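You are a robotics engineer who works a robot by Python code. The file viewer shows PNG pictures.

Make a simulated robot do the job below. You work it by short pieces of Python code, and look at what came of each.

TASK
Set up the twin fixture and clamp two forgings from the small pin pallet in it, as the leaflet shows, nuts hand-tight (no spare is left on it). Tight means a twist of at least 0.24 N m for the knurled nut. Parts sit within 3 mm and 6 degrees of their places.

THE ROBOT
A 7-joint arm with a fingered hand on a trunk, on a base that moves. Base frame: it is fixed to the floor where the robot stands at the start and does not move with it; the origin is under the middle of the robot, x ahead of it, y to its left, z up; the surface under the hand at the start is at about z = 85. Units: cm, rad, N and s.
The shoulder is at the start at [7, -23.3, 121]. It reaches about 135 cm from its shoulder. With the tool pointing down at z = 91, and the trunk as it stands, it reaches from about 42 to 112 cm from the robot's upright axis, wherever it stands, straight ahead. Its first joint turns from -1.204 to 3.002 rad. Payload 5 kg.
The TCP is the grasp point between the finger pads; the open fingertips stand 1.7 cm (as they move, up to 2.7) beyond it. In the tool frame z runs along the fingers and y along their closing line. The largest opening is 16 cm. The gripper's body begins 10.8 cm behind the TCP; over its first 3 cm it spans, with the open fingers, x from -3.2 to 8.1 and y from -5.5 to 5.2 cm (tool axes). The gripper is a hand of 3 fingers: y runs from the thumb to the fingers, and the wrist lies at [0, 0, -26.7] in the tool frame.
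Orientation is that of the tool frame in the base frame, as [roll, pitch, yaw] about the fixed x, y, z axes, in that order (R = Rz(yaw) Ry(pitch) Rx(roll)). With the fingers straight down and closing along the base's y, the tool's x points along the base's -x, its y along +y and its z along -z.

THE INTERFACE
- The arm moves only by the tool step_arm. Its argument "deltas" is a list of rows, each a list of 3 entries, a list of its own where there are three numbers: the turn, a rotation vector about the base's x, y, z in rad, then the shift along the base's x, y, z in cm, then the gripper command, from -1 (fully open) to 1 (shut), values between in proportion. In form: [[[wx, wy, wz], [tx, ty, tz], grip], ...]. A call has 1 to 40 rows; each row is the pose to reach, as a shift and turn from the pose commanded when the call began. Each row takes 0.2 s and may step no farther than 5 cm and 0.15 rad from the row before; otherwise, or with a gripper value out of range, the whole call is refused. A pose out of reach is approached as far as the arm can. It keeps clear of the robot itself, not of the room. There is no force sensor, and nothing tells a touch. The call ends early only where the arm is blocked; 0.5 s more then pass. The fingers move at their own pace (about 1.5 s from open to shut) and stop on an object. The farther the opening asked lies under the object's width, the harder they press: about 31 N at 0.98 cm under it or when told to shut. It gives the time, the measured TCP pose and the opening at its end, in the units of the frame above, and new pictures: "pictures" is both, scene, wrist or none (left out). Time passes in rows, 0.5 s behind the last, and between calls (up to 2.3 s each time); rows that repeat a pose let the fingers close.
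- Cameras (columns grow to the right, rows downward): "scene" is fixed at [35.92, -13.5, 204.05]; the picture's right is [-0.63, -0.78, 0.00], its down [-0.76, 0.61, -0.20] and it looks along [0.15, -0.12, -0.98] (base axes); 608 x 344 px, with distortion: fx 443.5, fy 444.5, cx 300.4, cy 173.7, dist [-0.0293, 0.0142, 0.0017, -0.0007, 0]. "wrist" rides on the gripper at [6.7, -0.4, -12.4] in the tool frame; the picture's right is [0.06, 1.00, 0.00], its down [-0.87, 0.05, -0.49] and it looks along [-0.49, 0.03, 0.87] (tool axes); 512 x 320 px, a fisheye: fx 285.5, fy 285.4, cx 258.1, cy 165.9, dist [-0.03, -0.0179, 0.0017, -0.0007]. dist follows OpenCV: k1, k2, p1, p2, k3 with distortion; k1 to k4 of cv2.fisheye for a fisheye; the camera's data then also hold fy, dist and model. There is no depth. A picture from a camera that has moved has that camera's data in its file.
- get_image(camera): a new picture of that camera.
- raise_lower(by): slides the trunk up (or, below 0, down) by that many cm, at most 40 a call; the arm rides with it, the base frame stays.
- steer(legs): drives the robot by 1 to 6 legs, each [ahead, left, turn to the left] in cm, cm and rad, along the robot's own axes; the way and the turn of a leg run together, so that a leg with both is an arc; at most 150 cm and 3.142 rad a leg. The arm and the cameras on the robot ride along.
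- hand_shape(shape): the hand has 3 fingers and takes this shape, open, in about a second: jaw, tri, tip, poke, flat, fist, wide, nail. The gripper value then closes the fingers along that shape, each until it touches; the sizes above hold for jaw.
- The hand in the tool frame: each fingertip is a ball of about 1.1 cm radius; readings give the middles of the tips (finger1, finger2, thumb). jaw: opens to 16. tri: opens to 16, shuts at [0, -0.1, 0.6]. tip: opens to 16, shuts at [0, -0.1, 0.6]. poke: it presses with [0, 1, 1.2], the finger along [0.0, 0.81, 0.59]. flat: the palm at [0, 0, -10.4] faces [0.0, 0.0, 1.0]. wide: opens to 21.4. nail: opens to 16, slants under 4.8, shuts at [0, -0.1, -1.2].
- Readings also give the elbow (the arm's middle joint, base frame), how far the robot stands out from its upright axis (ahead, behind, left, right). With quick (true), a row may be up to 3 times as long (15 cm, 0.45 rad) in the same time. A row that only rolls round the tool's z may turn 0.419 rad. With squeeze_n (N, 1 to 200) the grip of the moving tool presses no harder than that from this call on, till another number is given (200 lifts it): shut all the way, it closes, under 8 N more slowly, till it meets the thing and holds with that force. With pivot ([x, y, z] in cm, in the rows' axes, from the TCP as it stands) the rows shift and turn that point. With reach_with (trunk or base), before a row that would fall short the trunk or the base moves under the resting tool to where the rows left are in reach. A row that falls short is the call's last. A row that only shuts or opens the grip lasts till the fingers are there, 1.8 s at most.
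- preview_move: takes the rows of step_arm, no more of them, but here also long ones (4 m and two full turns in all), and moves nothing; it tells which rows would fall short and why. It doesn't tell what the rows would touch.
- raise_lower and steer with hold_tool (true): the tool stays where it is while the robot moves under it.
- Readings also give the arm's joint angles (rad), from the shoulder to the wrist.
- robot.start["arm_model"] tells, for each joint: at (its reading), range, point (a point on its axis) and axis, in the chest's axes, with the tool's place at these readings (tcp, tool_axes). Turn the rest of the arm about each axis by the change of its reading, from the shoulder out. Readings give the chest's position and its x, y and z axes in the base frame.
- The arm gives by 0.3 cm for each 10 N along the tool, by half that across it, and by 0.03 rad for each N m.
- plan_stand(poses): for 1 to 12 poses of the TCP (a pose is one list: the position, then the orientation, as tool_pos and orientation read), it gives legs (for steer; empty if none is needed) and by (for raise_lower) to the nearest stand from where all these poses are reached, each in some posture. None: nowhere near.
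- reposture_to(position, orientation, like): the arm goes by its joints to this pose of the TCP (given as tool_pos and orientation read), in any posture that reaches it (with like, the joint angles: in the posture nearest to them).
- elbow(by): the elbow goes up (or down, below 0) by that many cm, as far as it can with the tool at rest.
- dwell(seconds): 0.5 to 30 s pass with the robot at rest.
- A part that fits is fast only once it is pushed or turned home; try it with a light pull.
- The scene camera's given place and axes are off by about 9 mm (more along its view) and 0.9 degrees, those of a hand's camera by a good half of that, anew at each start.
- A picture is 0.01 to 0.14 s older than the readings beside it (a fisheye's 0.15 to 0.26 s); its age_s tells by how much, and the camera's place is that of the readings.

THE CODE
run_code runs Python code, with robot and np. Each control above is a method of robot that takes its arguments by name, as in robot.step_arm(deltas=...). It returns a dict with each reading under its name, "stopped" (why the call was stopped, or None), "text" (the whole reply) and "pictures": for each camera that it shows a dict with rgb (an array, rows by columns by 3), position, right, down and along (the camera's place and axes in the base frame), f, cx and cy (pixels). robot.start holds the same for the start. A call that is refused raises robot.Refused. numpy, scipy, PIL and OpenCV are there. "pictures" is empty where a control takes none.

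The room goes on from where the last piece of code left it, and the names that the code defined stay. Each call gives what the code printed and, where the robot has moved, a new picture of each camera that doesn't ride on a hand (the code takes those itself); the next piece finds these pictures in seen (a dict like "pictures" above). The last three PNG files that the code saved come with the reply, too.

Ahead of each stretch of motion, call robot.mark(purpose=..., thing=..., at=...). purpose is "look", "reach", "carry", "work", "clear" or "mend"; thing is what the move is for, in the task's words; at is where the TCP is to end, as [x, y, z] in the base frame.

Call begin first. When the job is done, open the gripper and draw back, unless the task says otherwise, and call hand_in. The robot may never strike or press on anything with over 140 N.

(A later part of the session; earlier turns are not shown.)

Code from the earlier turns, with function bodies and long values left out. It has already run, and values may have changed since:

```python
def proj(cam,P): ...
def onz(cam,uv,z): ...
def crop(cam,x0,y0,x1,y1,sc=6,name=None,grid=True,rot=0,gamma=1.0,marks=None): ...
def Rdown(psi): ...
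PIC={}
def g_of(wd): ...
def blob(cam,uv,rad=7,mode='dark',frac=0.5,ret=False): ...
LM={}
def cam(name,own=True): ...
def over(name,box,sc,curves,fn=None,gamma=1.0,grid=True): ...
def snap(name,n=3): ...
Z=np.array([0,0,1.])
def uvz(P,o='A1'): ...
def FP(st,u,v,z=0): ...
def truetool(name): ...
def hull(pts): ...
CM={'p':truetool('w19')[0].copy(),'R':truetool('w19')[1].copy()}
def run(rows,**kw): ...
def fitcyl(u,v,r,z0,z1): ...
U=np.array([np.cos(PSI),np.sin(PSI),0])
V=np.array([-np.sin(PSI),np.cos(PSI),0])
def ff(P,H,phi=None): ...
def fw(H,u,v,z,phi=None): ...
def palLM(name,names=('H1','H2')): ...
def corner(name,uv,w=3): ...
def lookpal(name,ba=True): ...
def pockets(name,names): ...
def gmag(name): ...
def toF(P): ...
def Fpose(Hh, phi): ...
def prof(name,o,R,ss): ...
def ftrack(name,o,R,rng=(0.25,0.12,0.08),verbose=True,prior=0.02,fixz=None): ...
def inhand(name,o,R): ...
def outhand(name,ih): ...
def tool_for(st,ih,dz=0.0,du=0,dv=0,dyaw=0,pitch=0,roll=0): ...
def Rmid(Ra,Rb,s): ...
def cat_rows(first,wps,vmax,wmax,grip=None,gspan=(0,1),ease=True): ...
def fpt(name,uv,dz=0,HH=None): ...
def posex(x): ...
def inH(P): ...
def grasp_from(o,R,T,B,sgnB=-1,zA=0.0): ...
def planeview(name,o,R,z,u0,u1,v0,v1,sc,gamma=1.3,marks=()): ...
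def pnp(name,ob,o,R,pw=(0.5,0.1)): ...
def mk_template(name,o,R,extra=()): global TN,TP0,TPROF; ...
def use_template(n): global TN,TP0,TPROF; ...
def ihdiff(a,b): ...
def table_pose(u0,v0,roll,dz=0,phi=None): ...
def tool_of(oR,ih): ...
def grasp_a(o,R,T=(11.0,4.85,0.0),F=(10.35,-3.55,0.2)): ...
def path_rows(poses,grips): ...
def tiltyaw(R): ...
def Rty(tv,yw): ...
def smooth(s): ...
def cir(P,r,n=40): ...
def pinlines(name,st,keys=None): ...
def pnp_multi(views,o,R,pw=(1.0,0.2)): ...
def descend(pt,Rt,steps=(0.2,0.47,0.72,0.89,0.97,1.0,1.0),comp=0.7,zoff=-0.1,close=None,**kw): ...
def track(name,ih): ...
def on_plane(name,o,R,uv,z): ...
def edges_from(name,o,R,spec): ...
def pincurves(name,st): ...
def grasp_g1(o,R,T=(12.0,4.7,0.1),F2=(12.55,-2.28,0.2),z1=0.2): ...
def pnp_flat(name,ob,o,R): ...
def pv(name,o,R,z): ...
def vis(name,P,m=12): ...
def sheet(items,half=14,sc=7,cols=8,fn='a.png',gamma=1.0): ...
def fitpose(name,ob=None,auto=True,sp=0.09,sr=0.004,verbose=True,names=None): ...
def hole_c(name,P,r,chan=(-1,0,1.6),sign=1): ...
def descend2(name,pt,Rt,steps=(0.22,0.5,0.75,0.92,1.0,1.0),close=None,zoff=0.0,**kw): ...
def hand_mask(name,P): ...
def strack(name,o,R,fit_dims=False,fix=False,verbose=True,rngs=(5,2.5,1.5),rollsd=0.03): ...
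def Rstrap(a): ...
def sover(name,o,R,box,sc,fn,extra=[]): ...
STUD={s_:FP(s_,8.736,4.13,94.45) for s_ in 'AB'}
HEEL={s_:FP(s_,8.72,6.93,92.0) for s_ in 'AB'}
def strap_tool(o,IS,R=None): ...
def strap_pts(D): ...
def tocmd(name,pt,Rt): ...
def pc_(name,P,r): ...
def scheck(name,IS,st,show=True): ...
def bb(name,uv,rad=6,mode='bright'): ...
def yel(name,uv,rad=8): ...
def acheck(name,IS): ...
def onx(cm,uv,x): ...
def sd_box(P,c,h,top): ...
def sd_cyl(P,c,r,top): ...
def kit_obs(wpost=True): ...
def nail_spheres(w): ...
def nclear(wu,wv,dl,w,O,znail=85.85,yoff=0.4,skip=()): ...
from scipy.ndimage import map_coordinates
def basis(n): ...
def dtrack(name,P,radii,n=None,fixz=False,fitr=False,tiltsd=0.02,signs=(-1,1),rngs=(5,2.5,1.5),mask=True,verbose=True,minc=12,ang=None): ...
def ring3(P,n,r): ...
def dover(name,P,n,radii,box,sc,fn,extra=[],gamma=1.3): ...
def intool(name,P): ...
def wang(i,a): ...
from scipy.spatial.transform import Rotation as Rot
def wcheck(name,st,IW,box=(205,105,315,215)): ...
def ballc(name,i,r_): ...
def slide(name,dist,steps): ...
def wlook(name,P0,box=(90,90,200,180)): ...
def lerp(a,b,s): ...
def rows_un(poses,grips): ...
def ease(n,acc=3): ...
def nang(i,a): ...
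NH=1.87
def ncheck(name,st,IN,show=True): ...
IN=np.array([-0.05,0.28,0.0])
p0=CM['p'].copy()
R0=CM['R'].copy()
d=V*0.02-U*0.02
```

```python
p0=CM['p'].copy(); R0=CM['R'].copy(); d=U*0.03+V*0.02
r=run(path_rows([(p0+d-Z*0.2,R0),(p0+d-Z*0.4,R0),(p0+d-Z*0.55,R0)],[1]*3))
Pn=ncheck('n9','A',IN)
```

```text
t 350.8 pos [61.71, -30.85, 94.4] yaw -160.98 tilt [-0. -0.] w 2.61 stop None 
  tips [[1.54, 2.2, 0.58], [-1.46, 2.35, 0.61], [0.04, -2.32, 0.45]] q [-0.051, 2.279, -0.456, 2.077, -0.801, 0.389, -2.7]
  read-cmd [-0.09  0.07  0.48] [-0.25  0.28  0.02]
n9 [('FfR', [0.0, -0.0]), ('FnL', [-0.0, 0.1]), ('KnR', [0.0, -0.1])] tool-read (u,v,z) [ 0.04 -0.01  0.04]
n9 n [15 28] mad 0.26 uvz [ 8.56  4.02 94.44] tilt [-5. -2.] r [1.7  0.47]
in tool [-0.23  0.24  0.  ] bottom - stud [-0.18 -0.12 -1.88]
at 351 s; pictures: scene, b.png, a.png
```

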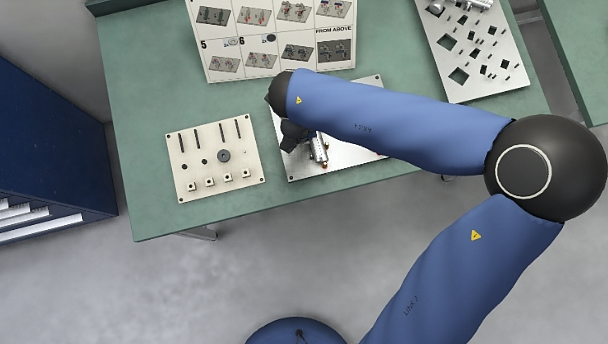

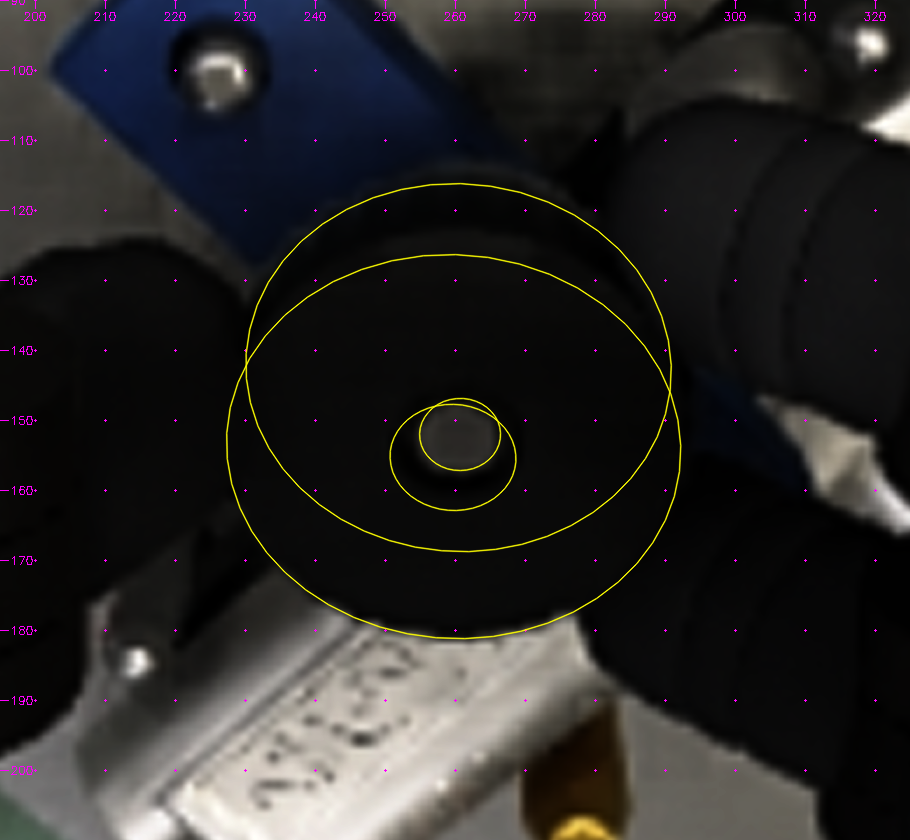

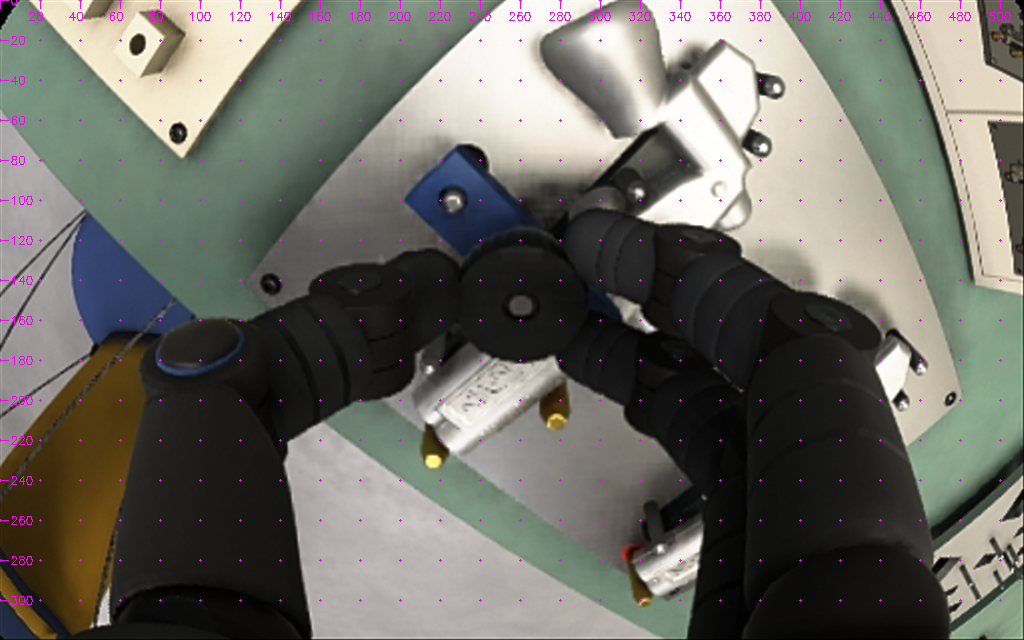

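```python
p,Rr=truetool('n9'); print(intool('n9',STUD['A']), CM['p']-p, uvz(CM['p'])-uvz(p))
PIV=np.array([-0.03,0.28,0.0])
YW={'y':np.radians(199)}
def spin_poses(ax,y1,z1,step=0.33,piv=None,acc=3,z0=None):
    piv=PIV if piv is None else piv
    y0=YW['y']; n=int(np.ceil(abs(y1-y0)/step))+acc-1; z0=CM['p'][2] if z0 is None else z0
    out=[]
    for s in ease(n,acc):
        R_=Rdown(lerp(y0,y1,s)); p_=np.r_[ax[:2],0]-R_@piv; p_[2]=lerp(z0,z1,s); out.append((p_,R_))
    return out
AX={'A':CM['p']+CM['R']@PIV}
print(uvz(AX['A']),uvz(STUD['A']))
poses=spin_poses(AX['A'],np.radians(-118),CM['p'][2]+0.05,step=0.3,z0=CM['p'][2]+0.15)
rows=rows_un(poses,[1]*len(poses)); print(len(rows),np.round([r_[0][2] for r_ in rows],2))
print(robot.preview_move(deltas=rows)['text'])
```

```text
[-0.03  0.28 -0.01] [ 0.06 -0.04 -0.52] [ 0.07 -0.01 -0.52]
[ 8.8   4.12 93.92] [ 8.74  4.13 94.45]
21 [-0.1  -0.29 -0.58 -0.87 -1.16 -1.46 -1.75 -2.04 -2.33 -2.62 -2.91 -3.2  -3.49 -3.79 -4.08 -4.37 -4.66 -4.95 -5.24 -5.44 -5.53]
every row is in reach
fingertips at the last pose, as now bent (base frame): [[64.3, -30.7, 93.4], [62.9, -33.4, 93.4], [59.6, -29.9, 93.6]]
at 351 s; pictures: scene
```

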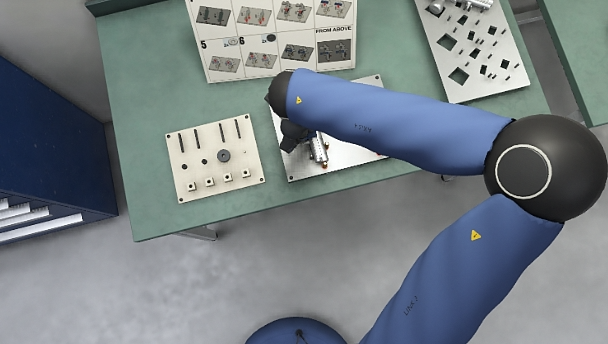

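```python
AX['A']=FP('A',8.77,4.125,94.45)
robot.mark(purpose='work',thing='knurled nut',at=[float(x) for x in poses[-1][0]])
poses=spin_poses(AX['A'],np.radians(-118),CM['p'][2]+0.05,step=0.3,z0=CM['p'][2]+0.15)
r=run(rows_un(poses,[1]*len(poses)),quick=True); YW['y']=np.radians(-118)
def nlook(name,st,ztop,show=True):
    snap(name); 
    c=cam(name)
    fitpose(name,sr=0.012)
    if show:
        Pt=np.r_[STUD[st][:2],ztop]
        over(name,np.array([195,90,325,210]),7,[pc_(name,Pt,1.7),pc_(name,Pt,0.47),pc_(name,STUD[st],0.3)],'b.png',gamma=1.8)
        crop(PIC[name],0,0,512,320,2,'a.png',gamma=1.3)
    p,Rr=truetool(name); print('true z',round(p[2],2),'stud in tool',np.round(intool(name,STUD[st]),2),'dyaw',np.round(np.degrees(Rot.from_matrix(Rr@PIC[name]['tool_R'].T).as_rotvec()),2))
nlook('n10','A',94.35)
```

```text
t 355.4 pos [61.61, -30.93, 94.29] yaw -118.29 tilt [-0. -0.] w 2.64 stop None 
  tips [[1.54, 2.2, 0.58], [-1.46, 2.35, 0.61], [0.05, -2.44, 0.47]] q [0.152, 2.016, -0.363, 2.058, -1.197, 0.29, 2.749]
  read-cmd [0.01 0.08 0.32] [-0.19  0.14 -0.29]
n10 [('FnR', [0.0, -0.0])] tool-read (u,v,z) [ 0.04  0.03 -0.02]
true z 94.27 stud in tool [-0.14  0.24 -0.18] dyaw [ 0.08 -0.15  0.1 ]
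at 355 s; pictures: scene, b.png, a.png
```

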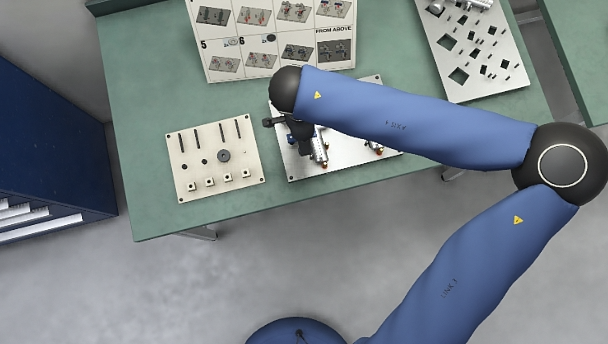

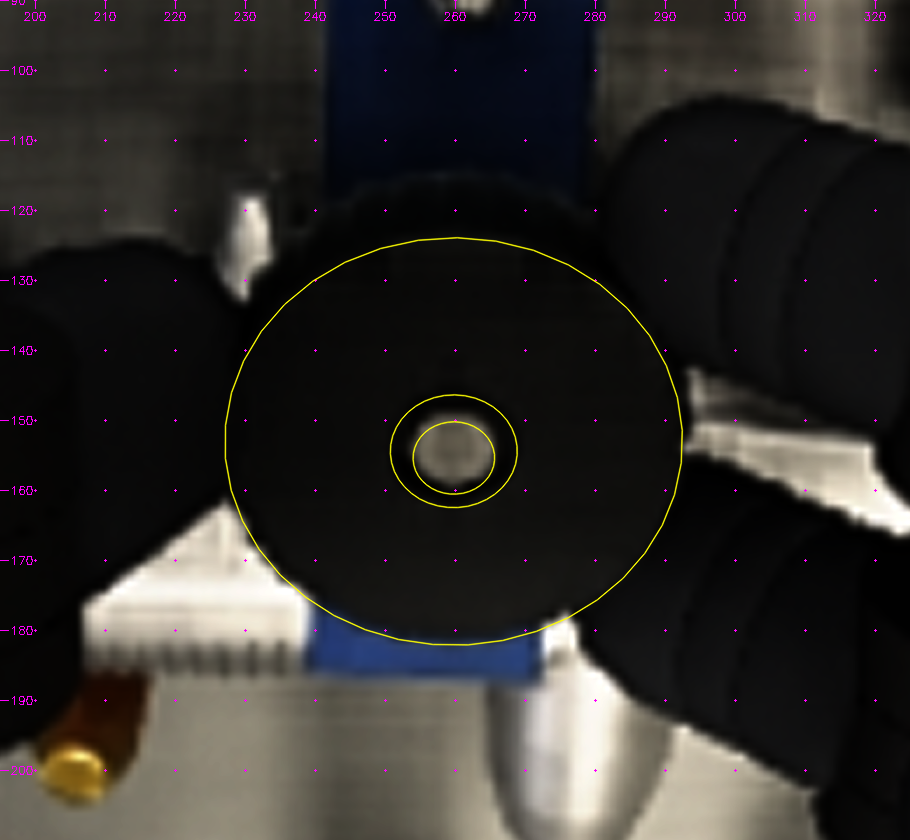

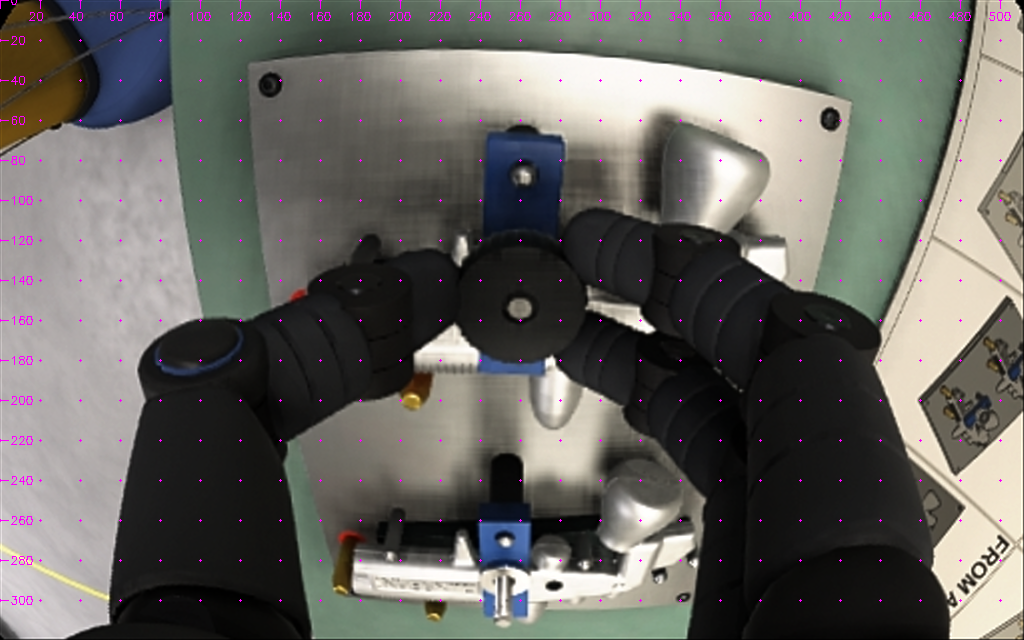

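```python
g41=g_of(4.1)
def cycle(st,zg,dz,ya,yb,step=0.36,back=0.42,sq=25):
    # open, wind back to ya at height zg, close, turn to yb sinking dz
    ax=AX[st]; y0=YW['y']
    p0=CM['p'].copy(); R0=CM['R'].copy()
    poses=[(p0,R0)]; gs=[g41]
    b=spin_poses(ax,ya,zg,step=back,acc=2,z0=max(p0[2],zg-0.15)); poses+=b; gs+=[g41]*len(b)
    poses+=[b[-1]]*2; gs+=[1,1]
    YW['y']=ya
    f=spin_poses(ax,yb,zg-dz,step=step,acc=3,z0=zg); poses+=f; gs+=[1]*len(f)
    YW['y']=y0
    rows=rows_un(poses,gs); assert len(rows)<=40,len(rows)
    robot.mark(purpose='work',thing='knurled nut',at=[float(x) for x in poses[-1][0]])
    r=run(rows,quick=True,squeeze_n=sq); YW['y']=yb
    return r
r=cycle('A',94.42,0.3,np.radians(199),np.radians(-118))
nlook('n11','A',94.1)
print(blob(PIC['n9'],(260.5,152),7,mode='bright'),blob(PIC['n10'],(260,154.5),7,mode='bright'),blob(PIC['n11'],(260,154.5),7,mode='bright'))
```

```text
t 364.4 pos [61.49, -31.07, 94.28] yaw -118.46 tilt [-0.   -0.01] w 2.8 stop None 
  tips [[1.45, 2.3, 0.44], [-1.46, 2.35, 0.61], [0.01, -2.35, 0.39]] q [0.185, 1.977, -0.36, 2.056, -1.25, 0.271, 2.745]
  read-cmd [-0.11 -0.06  0.16] [-0.45  0.14 -0.46]
n11 [('FnR', [0.0, -0.0])] tool-read (u,v,z) [ 0.01  0.08 -0.05]
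true z 94.23 stud in tool [-0.    0.31 -0.21] dyaw [ 0.27 -0.2  -0.04]
[260.24 152.6 ] [259.82 154.01] [261.3 153.2]
at 364 s; pictures: scene, b.png, a.png
```

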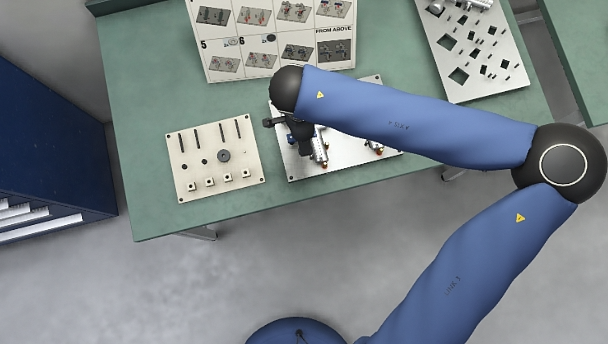

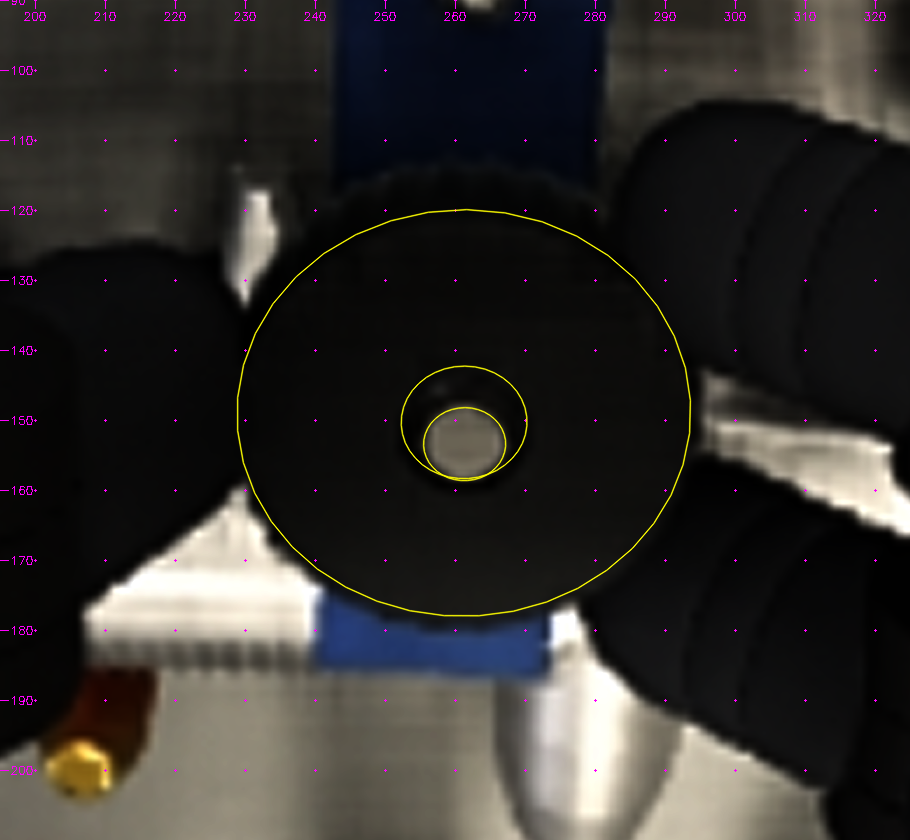

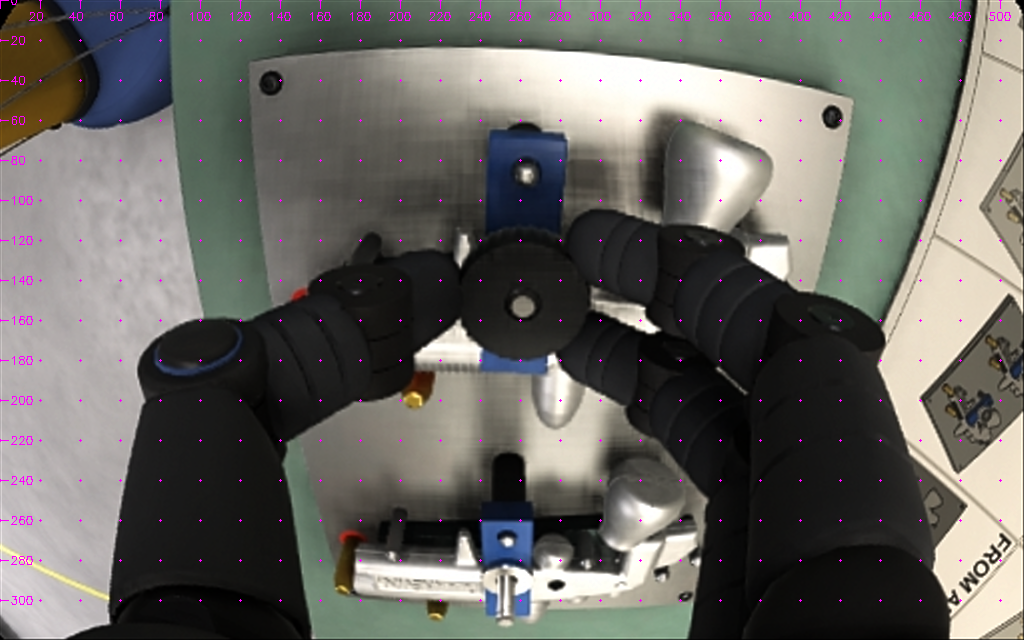

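```python
def nut_h(name,st,uv=(260.5,153.5),verbose=True,angs=(-12,14)):
    c=cam(name); b=blob(PIC[name],uv,8,mode='bright'); b=blob(PIC[name],b,8,mode='bright')
    S=onz(c,b,94.45).ravel()
    im=PIC[name]['rgb'].astype(float).max(2)
    p,Rr=truetool(name); zs=[]
    for a in np.radians(np.arange(angs[0],angs[1]+1,3)):
        dirv=-Rr[:,0]*np.cos(a)-Rr[:,1]*np.sin(a); dirv[2]=0
        zz=np.arange(93.3,95.0,0.01); q=proj(c,np.array([np.r_[S[:2],z]+dirv*1.70 for z in zz]))
        v=map_coordinates(im,[q[:,1],q[:,0]],order=3,prefilter=False)
        g=v[20:]-v[:-20]; j=g.argmax(); zs.append(zz[j+10])
    if verbose: print(name,'stud px',np.round(b,2),'nut top',round(float(np.median(zs)),3),np.round(zs,2))
    return float(np.median(zs))
for n in ('n8','n9','n10','n11'): nut_h(n,'A')
```

```text
n8 stud px [260.83 150.94] nut top 94.63 [94.65 94.63 94.62 94.63 94.63 94.63 94.65 94.68 94.71]
n9 stud px [260.24 152.61] nut top 94.56 [94.56 94.56 94.57 94.56 94.57 94.56 94.52 94.52 94.53]
n10 stud px [259.84 154.  ] nut top 94.43 [94.44 94.42 94.42 94.43 94.42 94.42 94.43 94.46 94.47]
n11 stud px [261.34 153.16] nut top 94.34 [94.33 94.35 94.34 94.33 94.34 94.36 94.37 94.31 94.32]
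at 364 s; pictures: none, as the robot has not moved
```

```python
YA,YB=np.radians(203),np.radians(-124)
zt=94.34
for nm in ('n12','n13'):
    r=cycle('A',zt+0.08,0.22,YA,YB,step=0.38)
    nlook(nm,'A',zt-0.11); z2=nut_h(nm,'A',angs=(-6,20))
    if zt-z2<0.05: print('stopped sinking'); zt=z2; break
    zt=z2
```

```text
t 373.5 pos [61.53, -30.88, 94.26] yaw -124.14 tilt [-0. -0.] w 2.54 stop None 
  tips [[1.58, 2.07, 0.65], [-1.46, 2.4, 0.6], [0.02, -2.42, 0.39]] q [0.185, 1.979, -0.354, 2.056, -1.253, 0.278, 2.845]
  read-cmd [-0.09  0.11  0.06] [-0.17  0.16 -0.14]
n12 [('FfL', [0.0, -0.0]), ('FnL', [0.0, 0.1]), ('FnR', [-0.2, -0.3])] tool-read (u,v,z) [ 0.06 -0.04 -0.12]
true z 94.14 stud in tool [-0.04  0.31 -0.3 ] dyaw [ 0.25 -0.43  0.28]
n12 stud px [260.03 156.11] nut top 94.19 [94.18 94.18 94.19 94.19 94.19 94.21 94.21 94.19 94.21]
t 382.9 pos [61.66, -30.88, 94.09] yaw -124.19 tilt [-0.01  0.  ] w 2.65 stop None 
  tips [[1.5, 2.27, 0.63], [-1.51, 2.3, 0.54], [-0.05, -2.28, 0.41]] q [0.182, 1.981, -0.36, 2.053, -1.244, 0.279, 2.843]
  read-cmd [0.04 0.11 0.04] [ 0.21  0.31 -0.19]
n13 [('FnR', [0.0, -0.0])] tool-read (u,v,z) [ 0.01  0.02 -0.01]
true z 94.08 stud in tool [-0.16  0.26 -0.37] dyaw [ 0.05 -0.06  0.02]
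n13 stud px [260.23 155.76] nut top 94.13 [94.09 94.09 94.14 94.11 94.11 94.13 94.15 94.13 94.13]
at 383 s; pictures: scene, b.png, a.png
```

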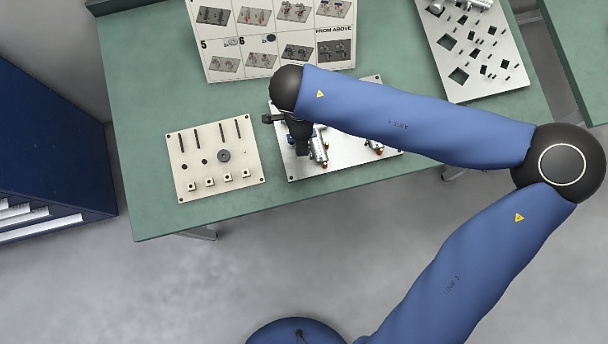

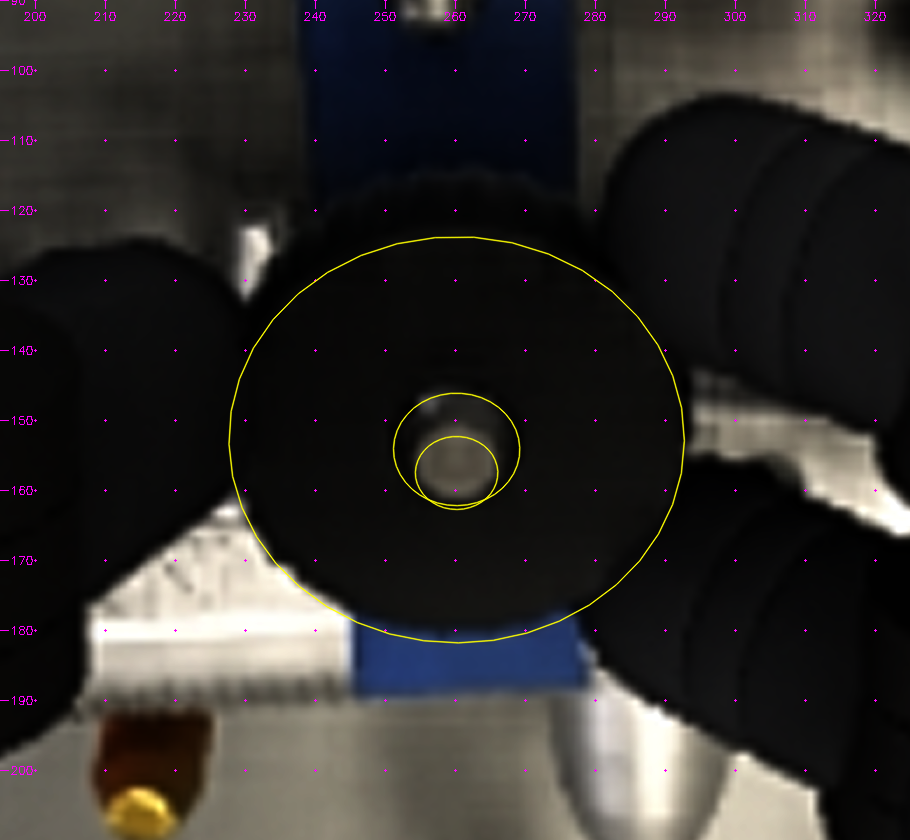

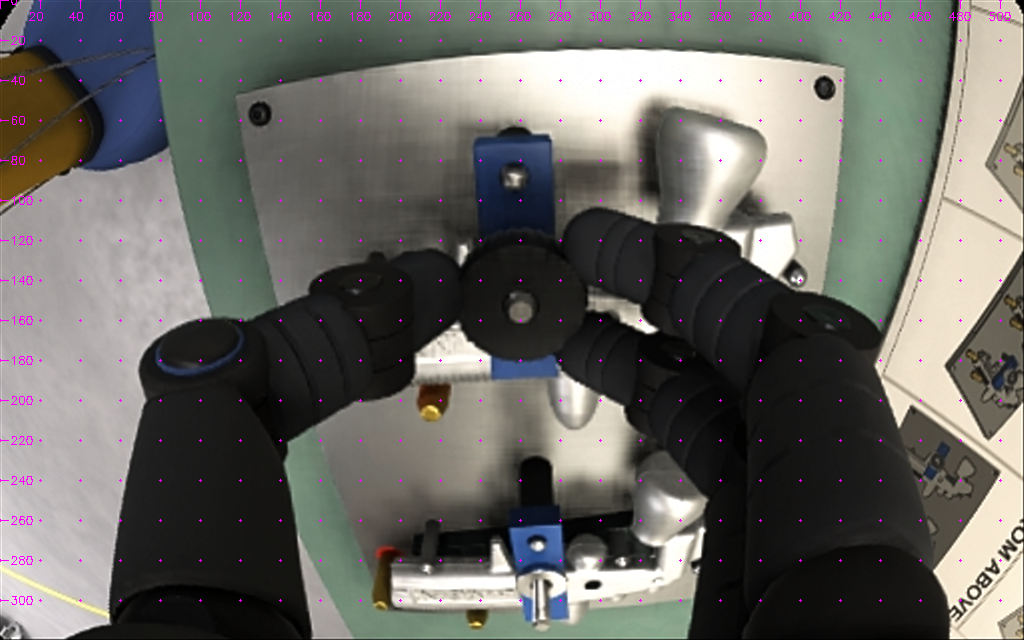

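```python
zt=94.09
r=cycle('A',zt+0.12,0.18,YA,YB,step=0.38)
nlook('n14','A',zt-0.11); z2=nut_h('n14','A',angs=(-6,20))
```

```text
t 392.0 pos [62.09, -30.12, 93.84] yaw -123.45 tilt [-0.01  0.01] w 2.33 stop None 
  tips [[1.47, 0.48, 0.07], [-1.42, 2.75, 0.69], [0.02, -2.12, 0.27]] q [0.173, 1.972, -0.346, 2.054, -1.244, 0.279, 2.84]
  read-cmd [ 0.47  0.87 -0.19] [0.34 0.3  0.55]
n14 [] tool-read (u,v,z) [0. 0. 0.]
true z 93.84 stud in tool [-1.02  0.33 -0.61] dyaw [ 0. -0. -0.]
n14 stud px [257.7  152.74] nut top 93.43 [93.75 93.4  93.4  93.56 93.57 93.43 94.9  93.4  93.4 ]
at 392 s; pictures: scene, b.png, a.png
```

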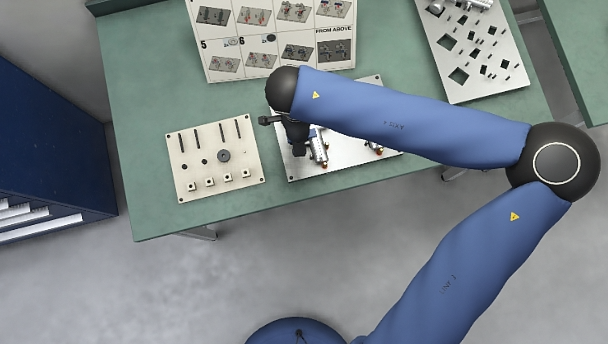

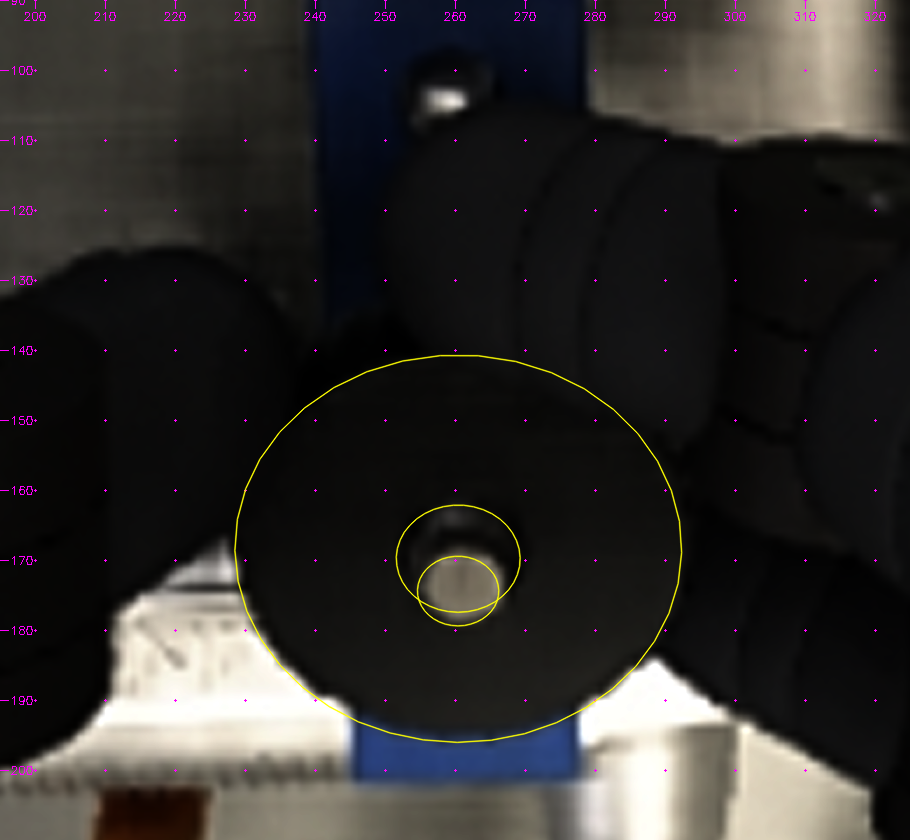

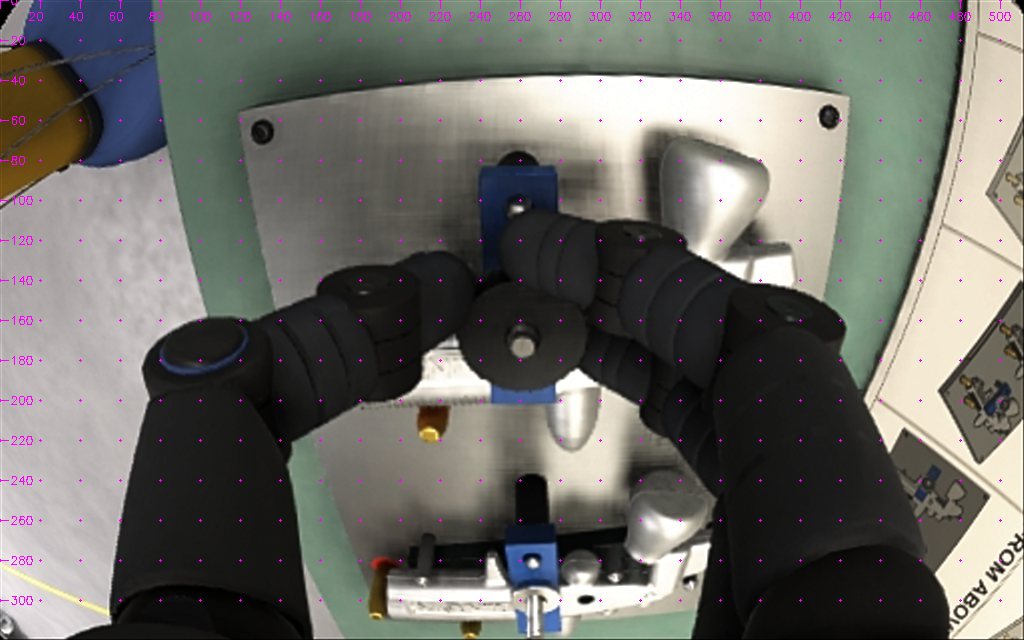

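```python
ob=[]
for k,uv in dict(FnL=(131,66),FfL=(414,58.5)).items():
    ob.append((k,np.array(LM[k]),blob(PIC['n14'],uv,7),0.4))
b=blob(PIC['n14'],(261.3,173.3),6,mode='bright'); ob.append(('stud',STUD['A'],b,0.6))
fitpose('n14',ob=ob,auto=False,sp=0.3,sr=0.012)
p,Rr=truetool('n14'); print(p,np.degrees(Rot.from_matrix(Rr@PIC['n14']['tool_R'].T).as_rotvec()))
nut_h('n14','A',uv=(261.3,173.3),angs=(-6,20))
for t in PIC['n14']['tips']: print(np.round(uvz(p+Rr@np.array(t))-uvz(STUD['A'])*[1,1,0],2))
over('n14',np.array([215,85,315,215]),8,[pc_('n14',np.r_[STUD['A'][:2],94.0],1.7),pc_('n14',STUD['A'],0.3),pc_('n14',HEEL['A'],0.3),ballc('n14',0,1.03)],'b.png',gamma=2.2)
```

```text
n14 [('FnL', [0.0, 0.3]), ('FfL', [0.1, -0.1]), ('stud', [-0.2, -0.3])] tool-read (u,v,z) [-0.1  -0.07  0.01]
[ 61.97 -30.15  93.85] [-0.3   0.23  3.05]
n14 stud px [261.29 173.64] nut top 94.02 [93.99 94.   94.02 94.03 94.01 94.01 94.02 94.04 94.02]
[ 0.37  2.4  93.77]
[ 2.31 -0.73 93.14]
[-2.37  1.24 93.59]
at 392 s; pictures: b.png
```

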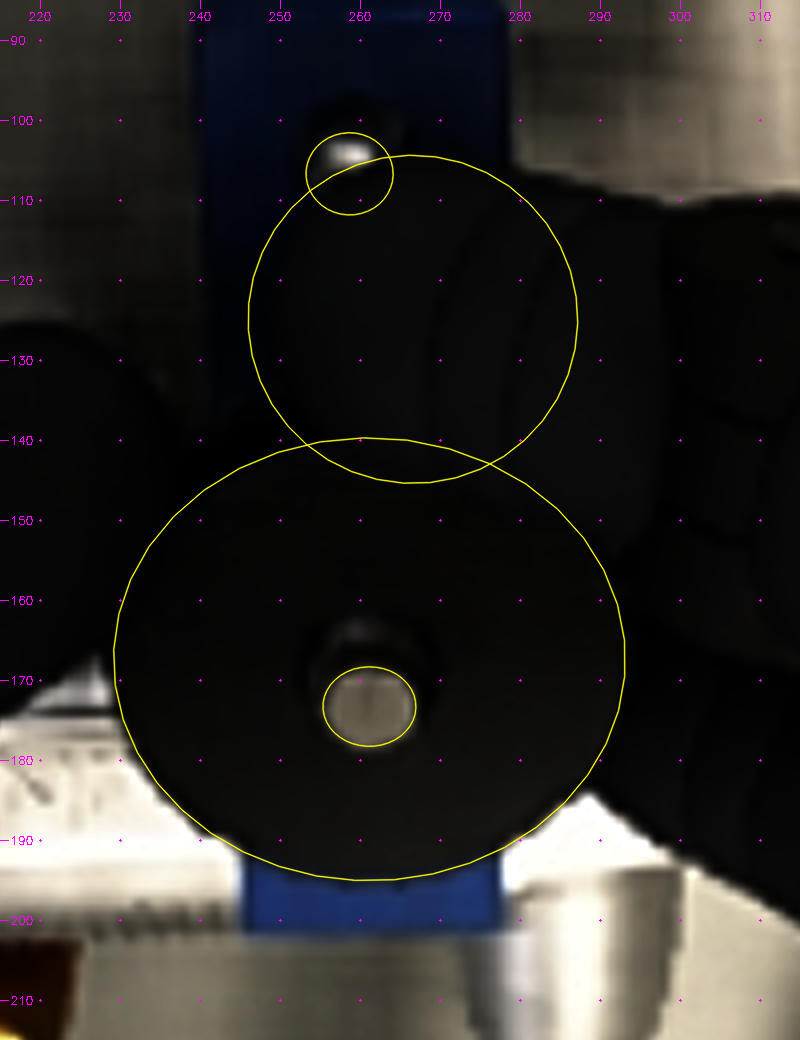

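```python
robot.mark(purpose='clear',thing='knurled nut',at=[float(x) for x in CM['p']+Z*4])
p0=CM['p'].copy(); R0=CM['R'].copy(); d=np.array([0.37,0.82,0])*0.85; g5=g_of(5.4)
r=run(path_rows([(p0+d*0.5,R0),(p0+d,R0),(p0+d,R0),(p0+d*0.9+Z*0.7,R0),(p0+d*0.8+Z*2.0,R0),(p0+d*0.8+Z*3.2,R0),(p0+d*0.8+Z*3.7,R0)],[1,g5,g5,g5,g5,g5,g5]))
snap('n15'); fitpose('n15')
crop(PIC['n15'],0,0,512,320,2,'a.png',gamma=1.3)
over('n15',np.array([205,60,315,180]),8,[pc_('n15',np.r_[STUD['A'][:2],94.0],1.7),pc_('n15',STUD['A'],0.3),pc_('n15',HEEL['A'],0.3)],'b.png',gamma=1.8)
```

```text
t 393.7 pos [62.09, -30.51, 97.76] yaw -124.31 tilt [-0.01  0.  ] w 5.46 stop None 
  tips [[1.53, 3.87, 0.66], [-1.53, 3.8, 0.62], [-0.02, -3.93, 0.45]] q [0.147, 2.061, -0.319, 2.051, -1.21, 0.354, 2.855]
  read-cmd [ 0.22 -0.08  0.03] [ 0.04  0.36 -0.31]
n15 [('FfL', [-0.1, 0.0]), ('FnL', [0.1, -0.0])] tool-read (u,v,z) [-0.1  -0.07 -0.2 ]
at 394 s; pictures: scene, a.png, b.png
```

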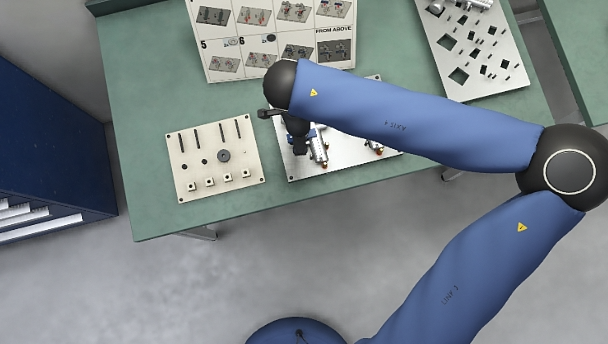

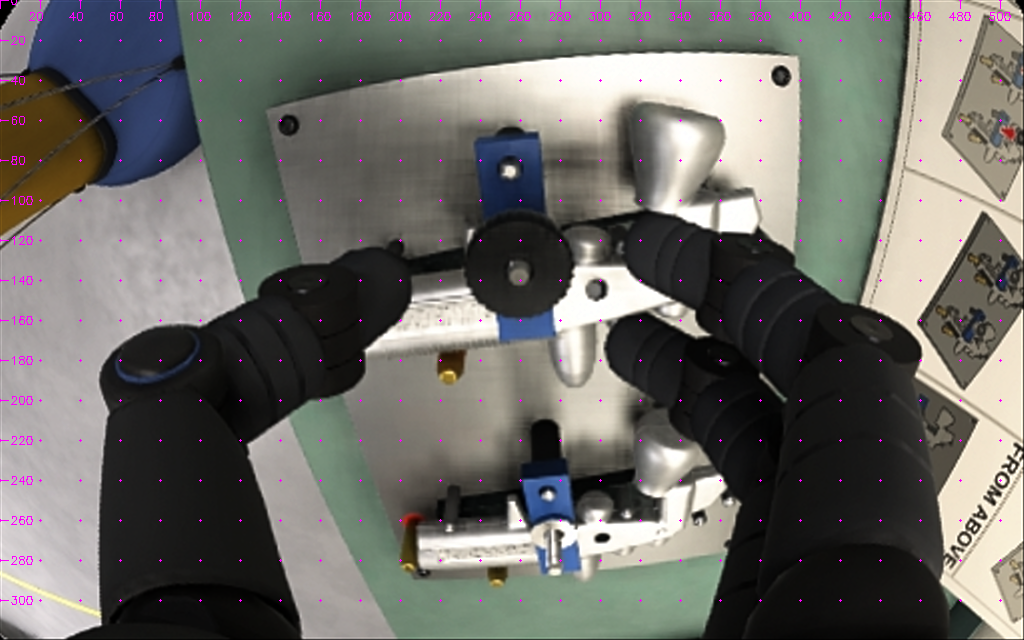

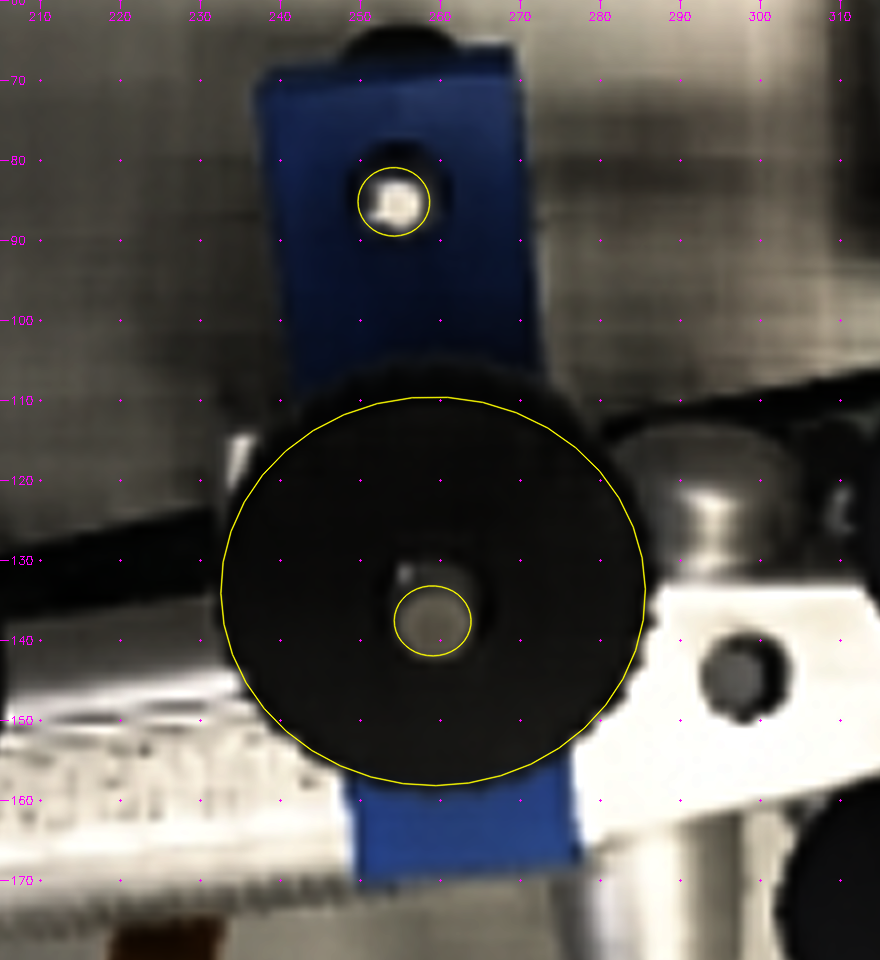

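```python
N2=FP('A',9.5,25.62,87.73)
ya=np.radians(200); Rn=Rdown(ya); y0=YW['y']
hv=N2-Rn[:,1]*0.29; hv[2]=90.7
n=17; S=ease(n)
p0=CM['p'].copy()
poses=[];gs=[]
for s in S:
    sx=min(1,s*1.15); sx=sx*sx*(3-2*sx)
    sz=np.clip((s-0.42)/0.58,0,1); sz=sz*sz*(3-2*sz)
    p_=np.r_[lerp(p0,hv,sx)[:2],lerp(p0[2],hv[2],sz)]
    poses.append((p_,Rdown(lerp(y0,ya,s)))); gs.append(lerp(g5,g_of(4.2),min(1,s*2)))
rows=rows_un(poses,gs)
print([np.round(uvz(p_),1).tolist() for p_,_ in poses]); print(robot.preview_move(deltas=rows)['text'])
robot.mark(purpose='reach',thing='knurled nut',at=[float(hv[0]),float(hv[1]),87.9])
r=run(rows+[rows[-1]],quick=True,squeeze_n=25); YW['y']=ya
snap('n16'); fitpose('n16',sr=0.012)
Pn,nn,rr=dtrack('n16',N2,(1.71,0.47),fixz=True,tiltsd=0.001,signs=(0,0),minc=4,ang=lambda i,a:(i==1 or 0<a<180))
print(intool('n16',Pn))
dover('n16',Pn,nn,rr,[200,80,320,200],7,'b.png',gamma=2.0)
crop(PIC['n16'],0,0,512,320,2,'a.png',gamma=1.5)
```

```text
[[8.5, 4.9, 97.7], [8.5, 5.2, 97.7], [8.6, 6.1, 97.7], [8.6, 7.6, 97.7], [8.7, 9.5, 97.7], [8.8, 11.7, 97.7], [8.9, 14.1, 97.7], [8.9, 16.5, 97.6], [9.0, 18.8, 97.0], [9.1, 21.0, 96.1], [9.2, 22.9, 95.0], [9.2, 24.4, 93.8], [9.3, 25.4, 92.6], [9.3, 25.8, 91.6], [9.3, 25.8, 91.0], [9.3, 25.8, 90.7], [9.3, 25.8, 90.7]]
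every row is in reach
fingertips at the last pose, as now bent (base frame): [[73.9, -14.6, 90.0], [71.1, -15.7, 90.1], [69.9, -7.9, 90.3]]
t 397.8 pos [71.22, -11.66, 90.68] yaw -160.00 tilt [-0. -0.] w 4.15 stop None 
  tips [[1.5, 3.13, 0.66], [-1.44, 3.1, 0.61], [-0.04, -3.27, 0.49]] q [-0.494, 2.461, -0.056, 2.061, -0.607, 0.372, -2.327]
  read-cmd [ 0.01 -0.07 -0.02] [-0.07  0.1  -0.  ]
n16 [('FfL', [0.1, 0.1]), ('FnL', [-0.1, -0.0]), ('KnR', [0.0, -0.0]), ('KnL', [0.0, 0.0]), ('KfR', [-0.1, -0.0])] tool-read (u,v,z) [-0.1  -0.03 -0.07]
n16 n [31 60] mad 0.19 uvz [ 9.49 25.55 87.73] tilt [-0. -0.] r [1.71 0.47]
[0.06 0.3  2.88]
at 398 s; pictures: scene, b.png, a.png
```

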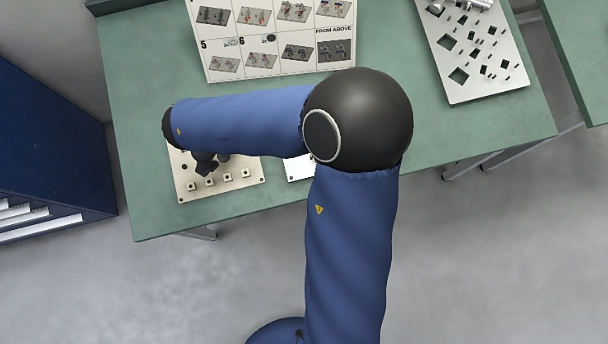

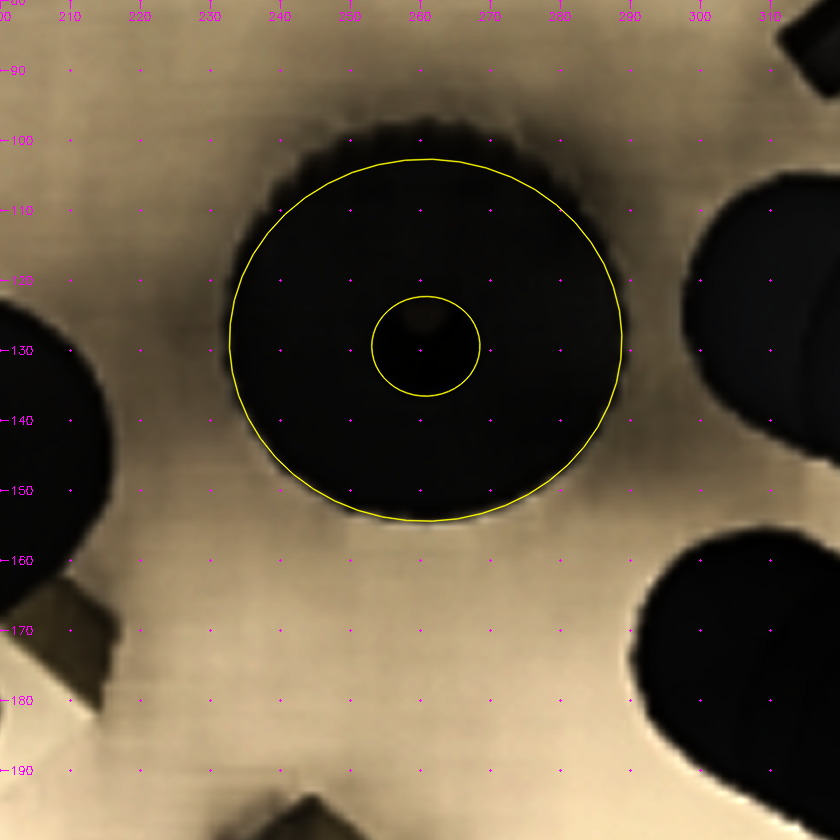

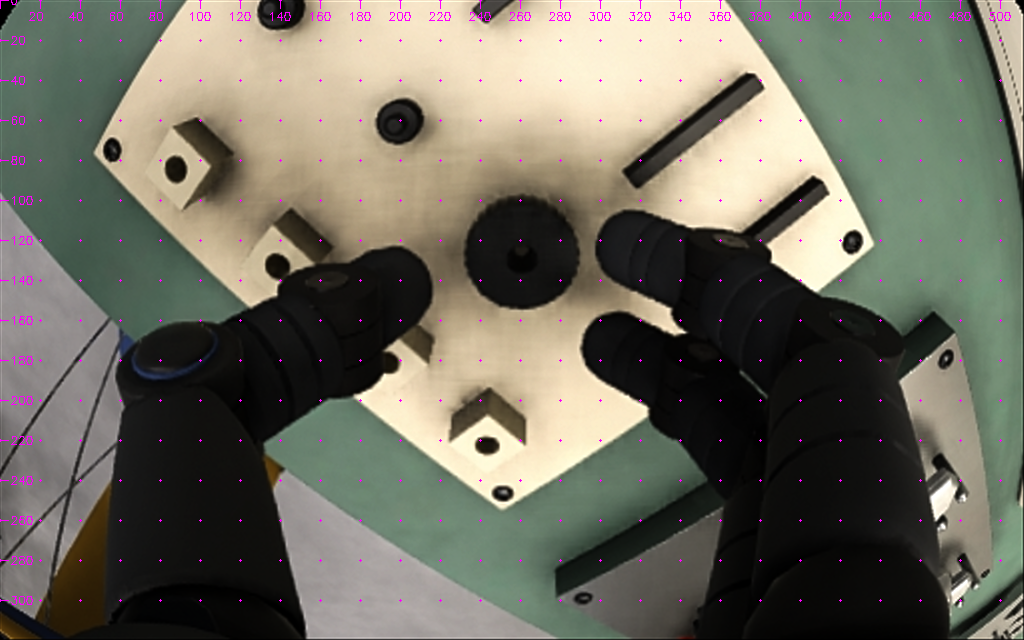

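```python
p0=CM['p'].copy(); R0=CM['R'].copy()
pc=p0+R0@np.array([0.05,0.01,2.8]); g42=g_of(4.2)
r=run(path_rows([(lerp(p0,pc,s),R0) for s in (0.22,0.52,0.8,0.95,1.0)]+[(pc,R0)]*3,[g42]*5+[1]*3),squeeze_n=25)
snap('n17'); fitpose('n17')
Pn,nn,rr=dtrack('n17',Pn,(1.70,0.47),fixz=True,tiltsd=0.001,signs=(0,0),minc=3,ang=nang)
IN=intool('n17',Pn); print(IN)
assert 2.2<PIC['n17']['width']<3.0 and abs(IN[0])<0.25
Rb=Rdown(np.radians(185))
pt=STUD['B']+Z*(NH+0.45)-Rb@np.array([-0.04,0.29,IN[2]])
robot.mark(purpose='carry',thing='knurled nut',at=[float(x) for x in pt-Z*2.3])
p0=CM['p'].copy(); R0=CM['R'].copy()
first=[(p0+Z*0.6,R0),(p0+Z*1.8,R0),(p0+Z*3.6-V*0.6,R0)]
mids=[(FP('A',9.3,23.0,94.0),0.1),(FP('A',9.2,19.6,95.9),0.2),(FP('A',9.1,15.4,97.1),0.32),(FP('A',9.0,10.9,97.7),0.45),(FP('A',8.9,6.3,97.8),0.58),(FP('A',8.8,1.7,97.8),0.7),(FP('A',8.7,-2.8,97.7),0.82),(FP('A',8.6,-6.5,97.55),0.93)]
poses=first+[(p_,Rmid(R0,Rb,s)) for p_,s in mids]+[(pt+V*2.0+Z*0.6,Rb),(pt+V*0.5+Z*0.3,Rb),(pt+Z*0.05,Rb),(pt,Rb)]
rows=path_rows(poses,[1]*len(poses)); t_=robot.preview_move(deltas=rows)['text']; print(t_)
assert 'every row is in reach' in t_
r=run(rows); YW['y']=np.radians(185)
Pn=ncheck('n18','B',np.array([-0.04,0.29,IN[2]]))
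```

```text
t 400.6 pos [71.38, -11.54, 87.83] yaw -160.12 tilt [-0. -0.] w 2.54 stop None 
  tips [[1.53, 2.31, 0.63], [-1.41, 2.41, 0.6], [0.02, -2.36, 0.54]] q [-0.548, 2.353, 0.051, 2.047, -0.731, 0.312, -2.361]
  read-cmd [ 0.12  0.04 -0.07] [-0.07  0.1  -0.12]
n17 [('FfL', [-0.0, 0.0]), ('KnR', [0.1, -0.0]), ('KnL', [-0.1, -0.0]), ('KfR', [-0.0, 0.1])] tool-read (u,v,z) [-0.01 -0.12  0.06]
n17 n [15 60] mad 0.19 uvz [ 9.52 25.49 87.73] tilt [ 0. -0.] r [1.7  0.47]
[-0.16  0.3   0.16]
every row is in reach
fingertips at the last pose, as now bent (base frame): [[57.3, -46.9, 96.3], [54.3, -47.3, 96.3], [55.4, -42.3, 96.4]]
t 403.7 pos [55.51, -45.03, 96.92] yaw -174.96 tilt [-0.  0.] w 2.56 stop None 
  tips [[1.56, 2.19, 0.67], [-1.41, 2.41, 0.6], [0.03, -2.29, 0.4]] q [0.222, 2.278, -0.77, 1.97, -0.873, 0.456, -2.763]
  read-cmd [-0.09 -0.27 -0.01] [0.03 0.   0.04]
n18 [('FnR', [-0.0, -0.0]), ('KnR', [-0.1, -0.1])] tool-read (u,v,z) [-0.05  0.24  0.01]
n18 n [16 60] mad 0.22 uvz [  8.62 -11.21  96.77] tilt [ 0.  -0.7] r [1.7  0.47]
in tool [-0.17  0.3   0.16] bottom - stud [-0.14 -0.09  0.45]
at 404 s; pictures: scene, b.png, a.png
```

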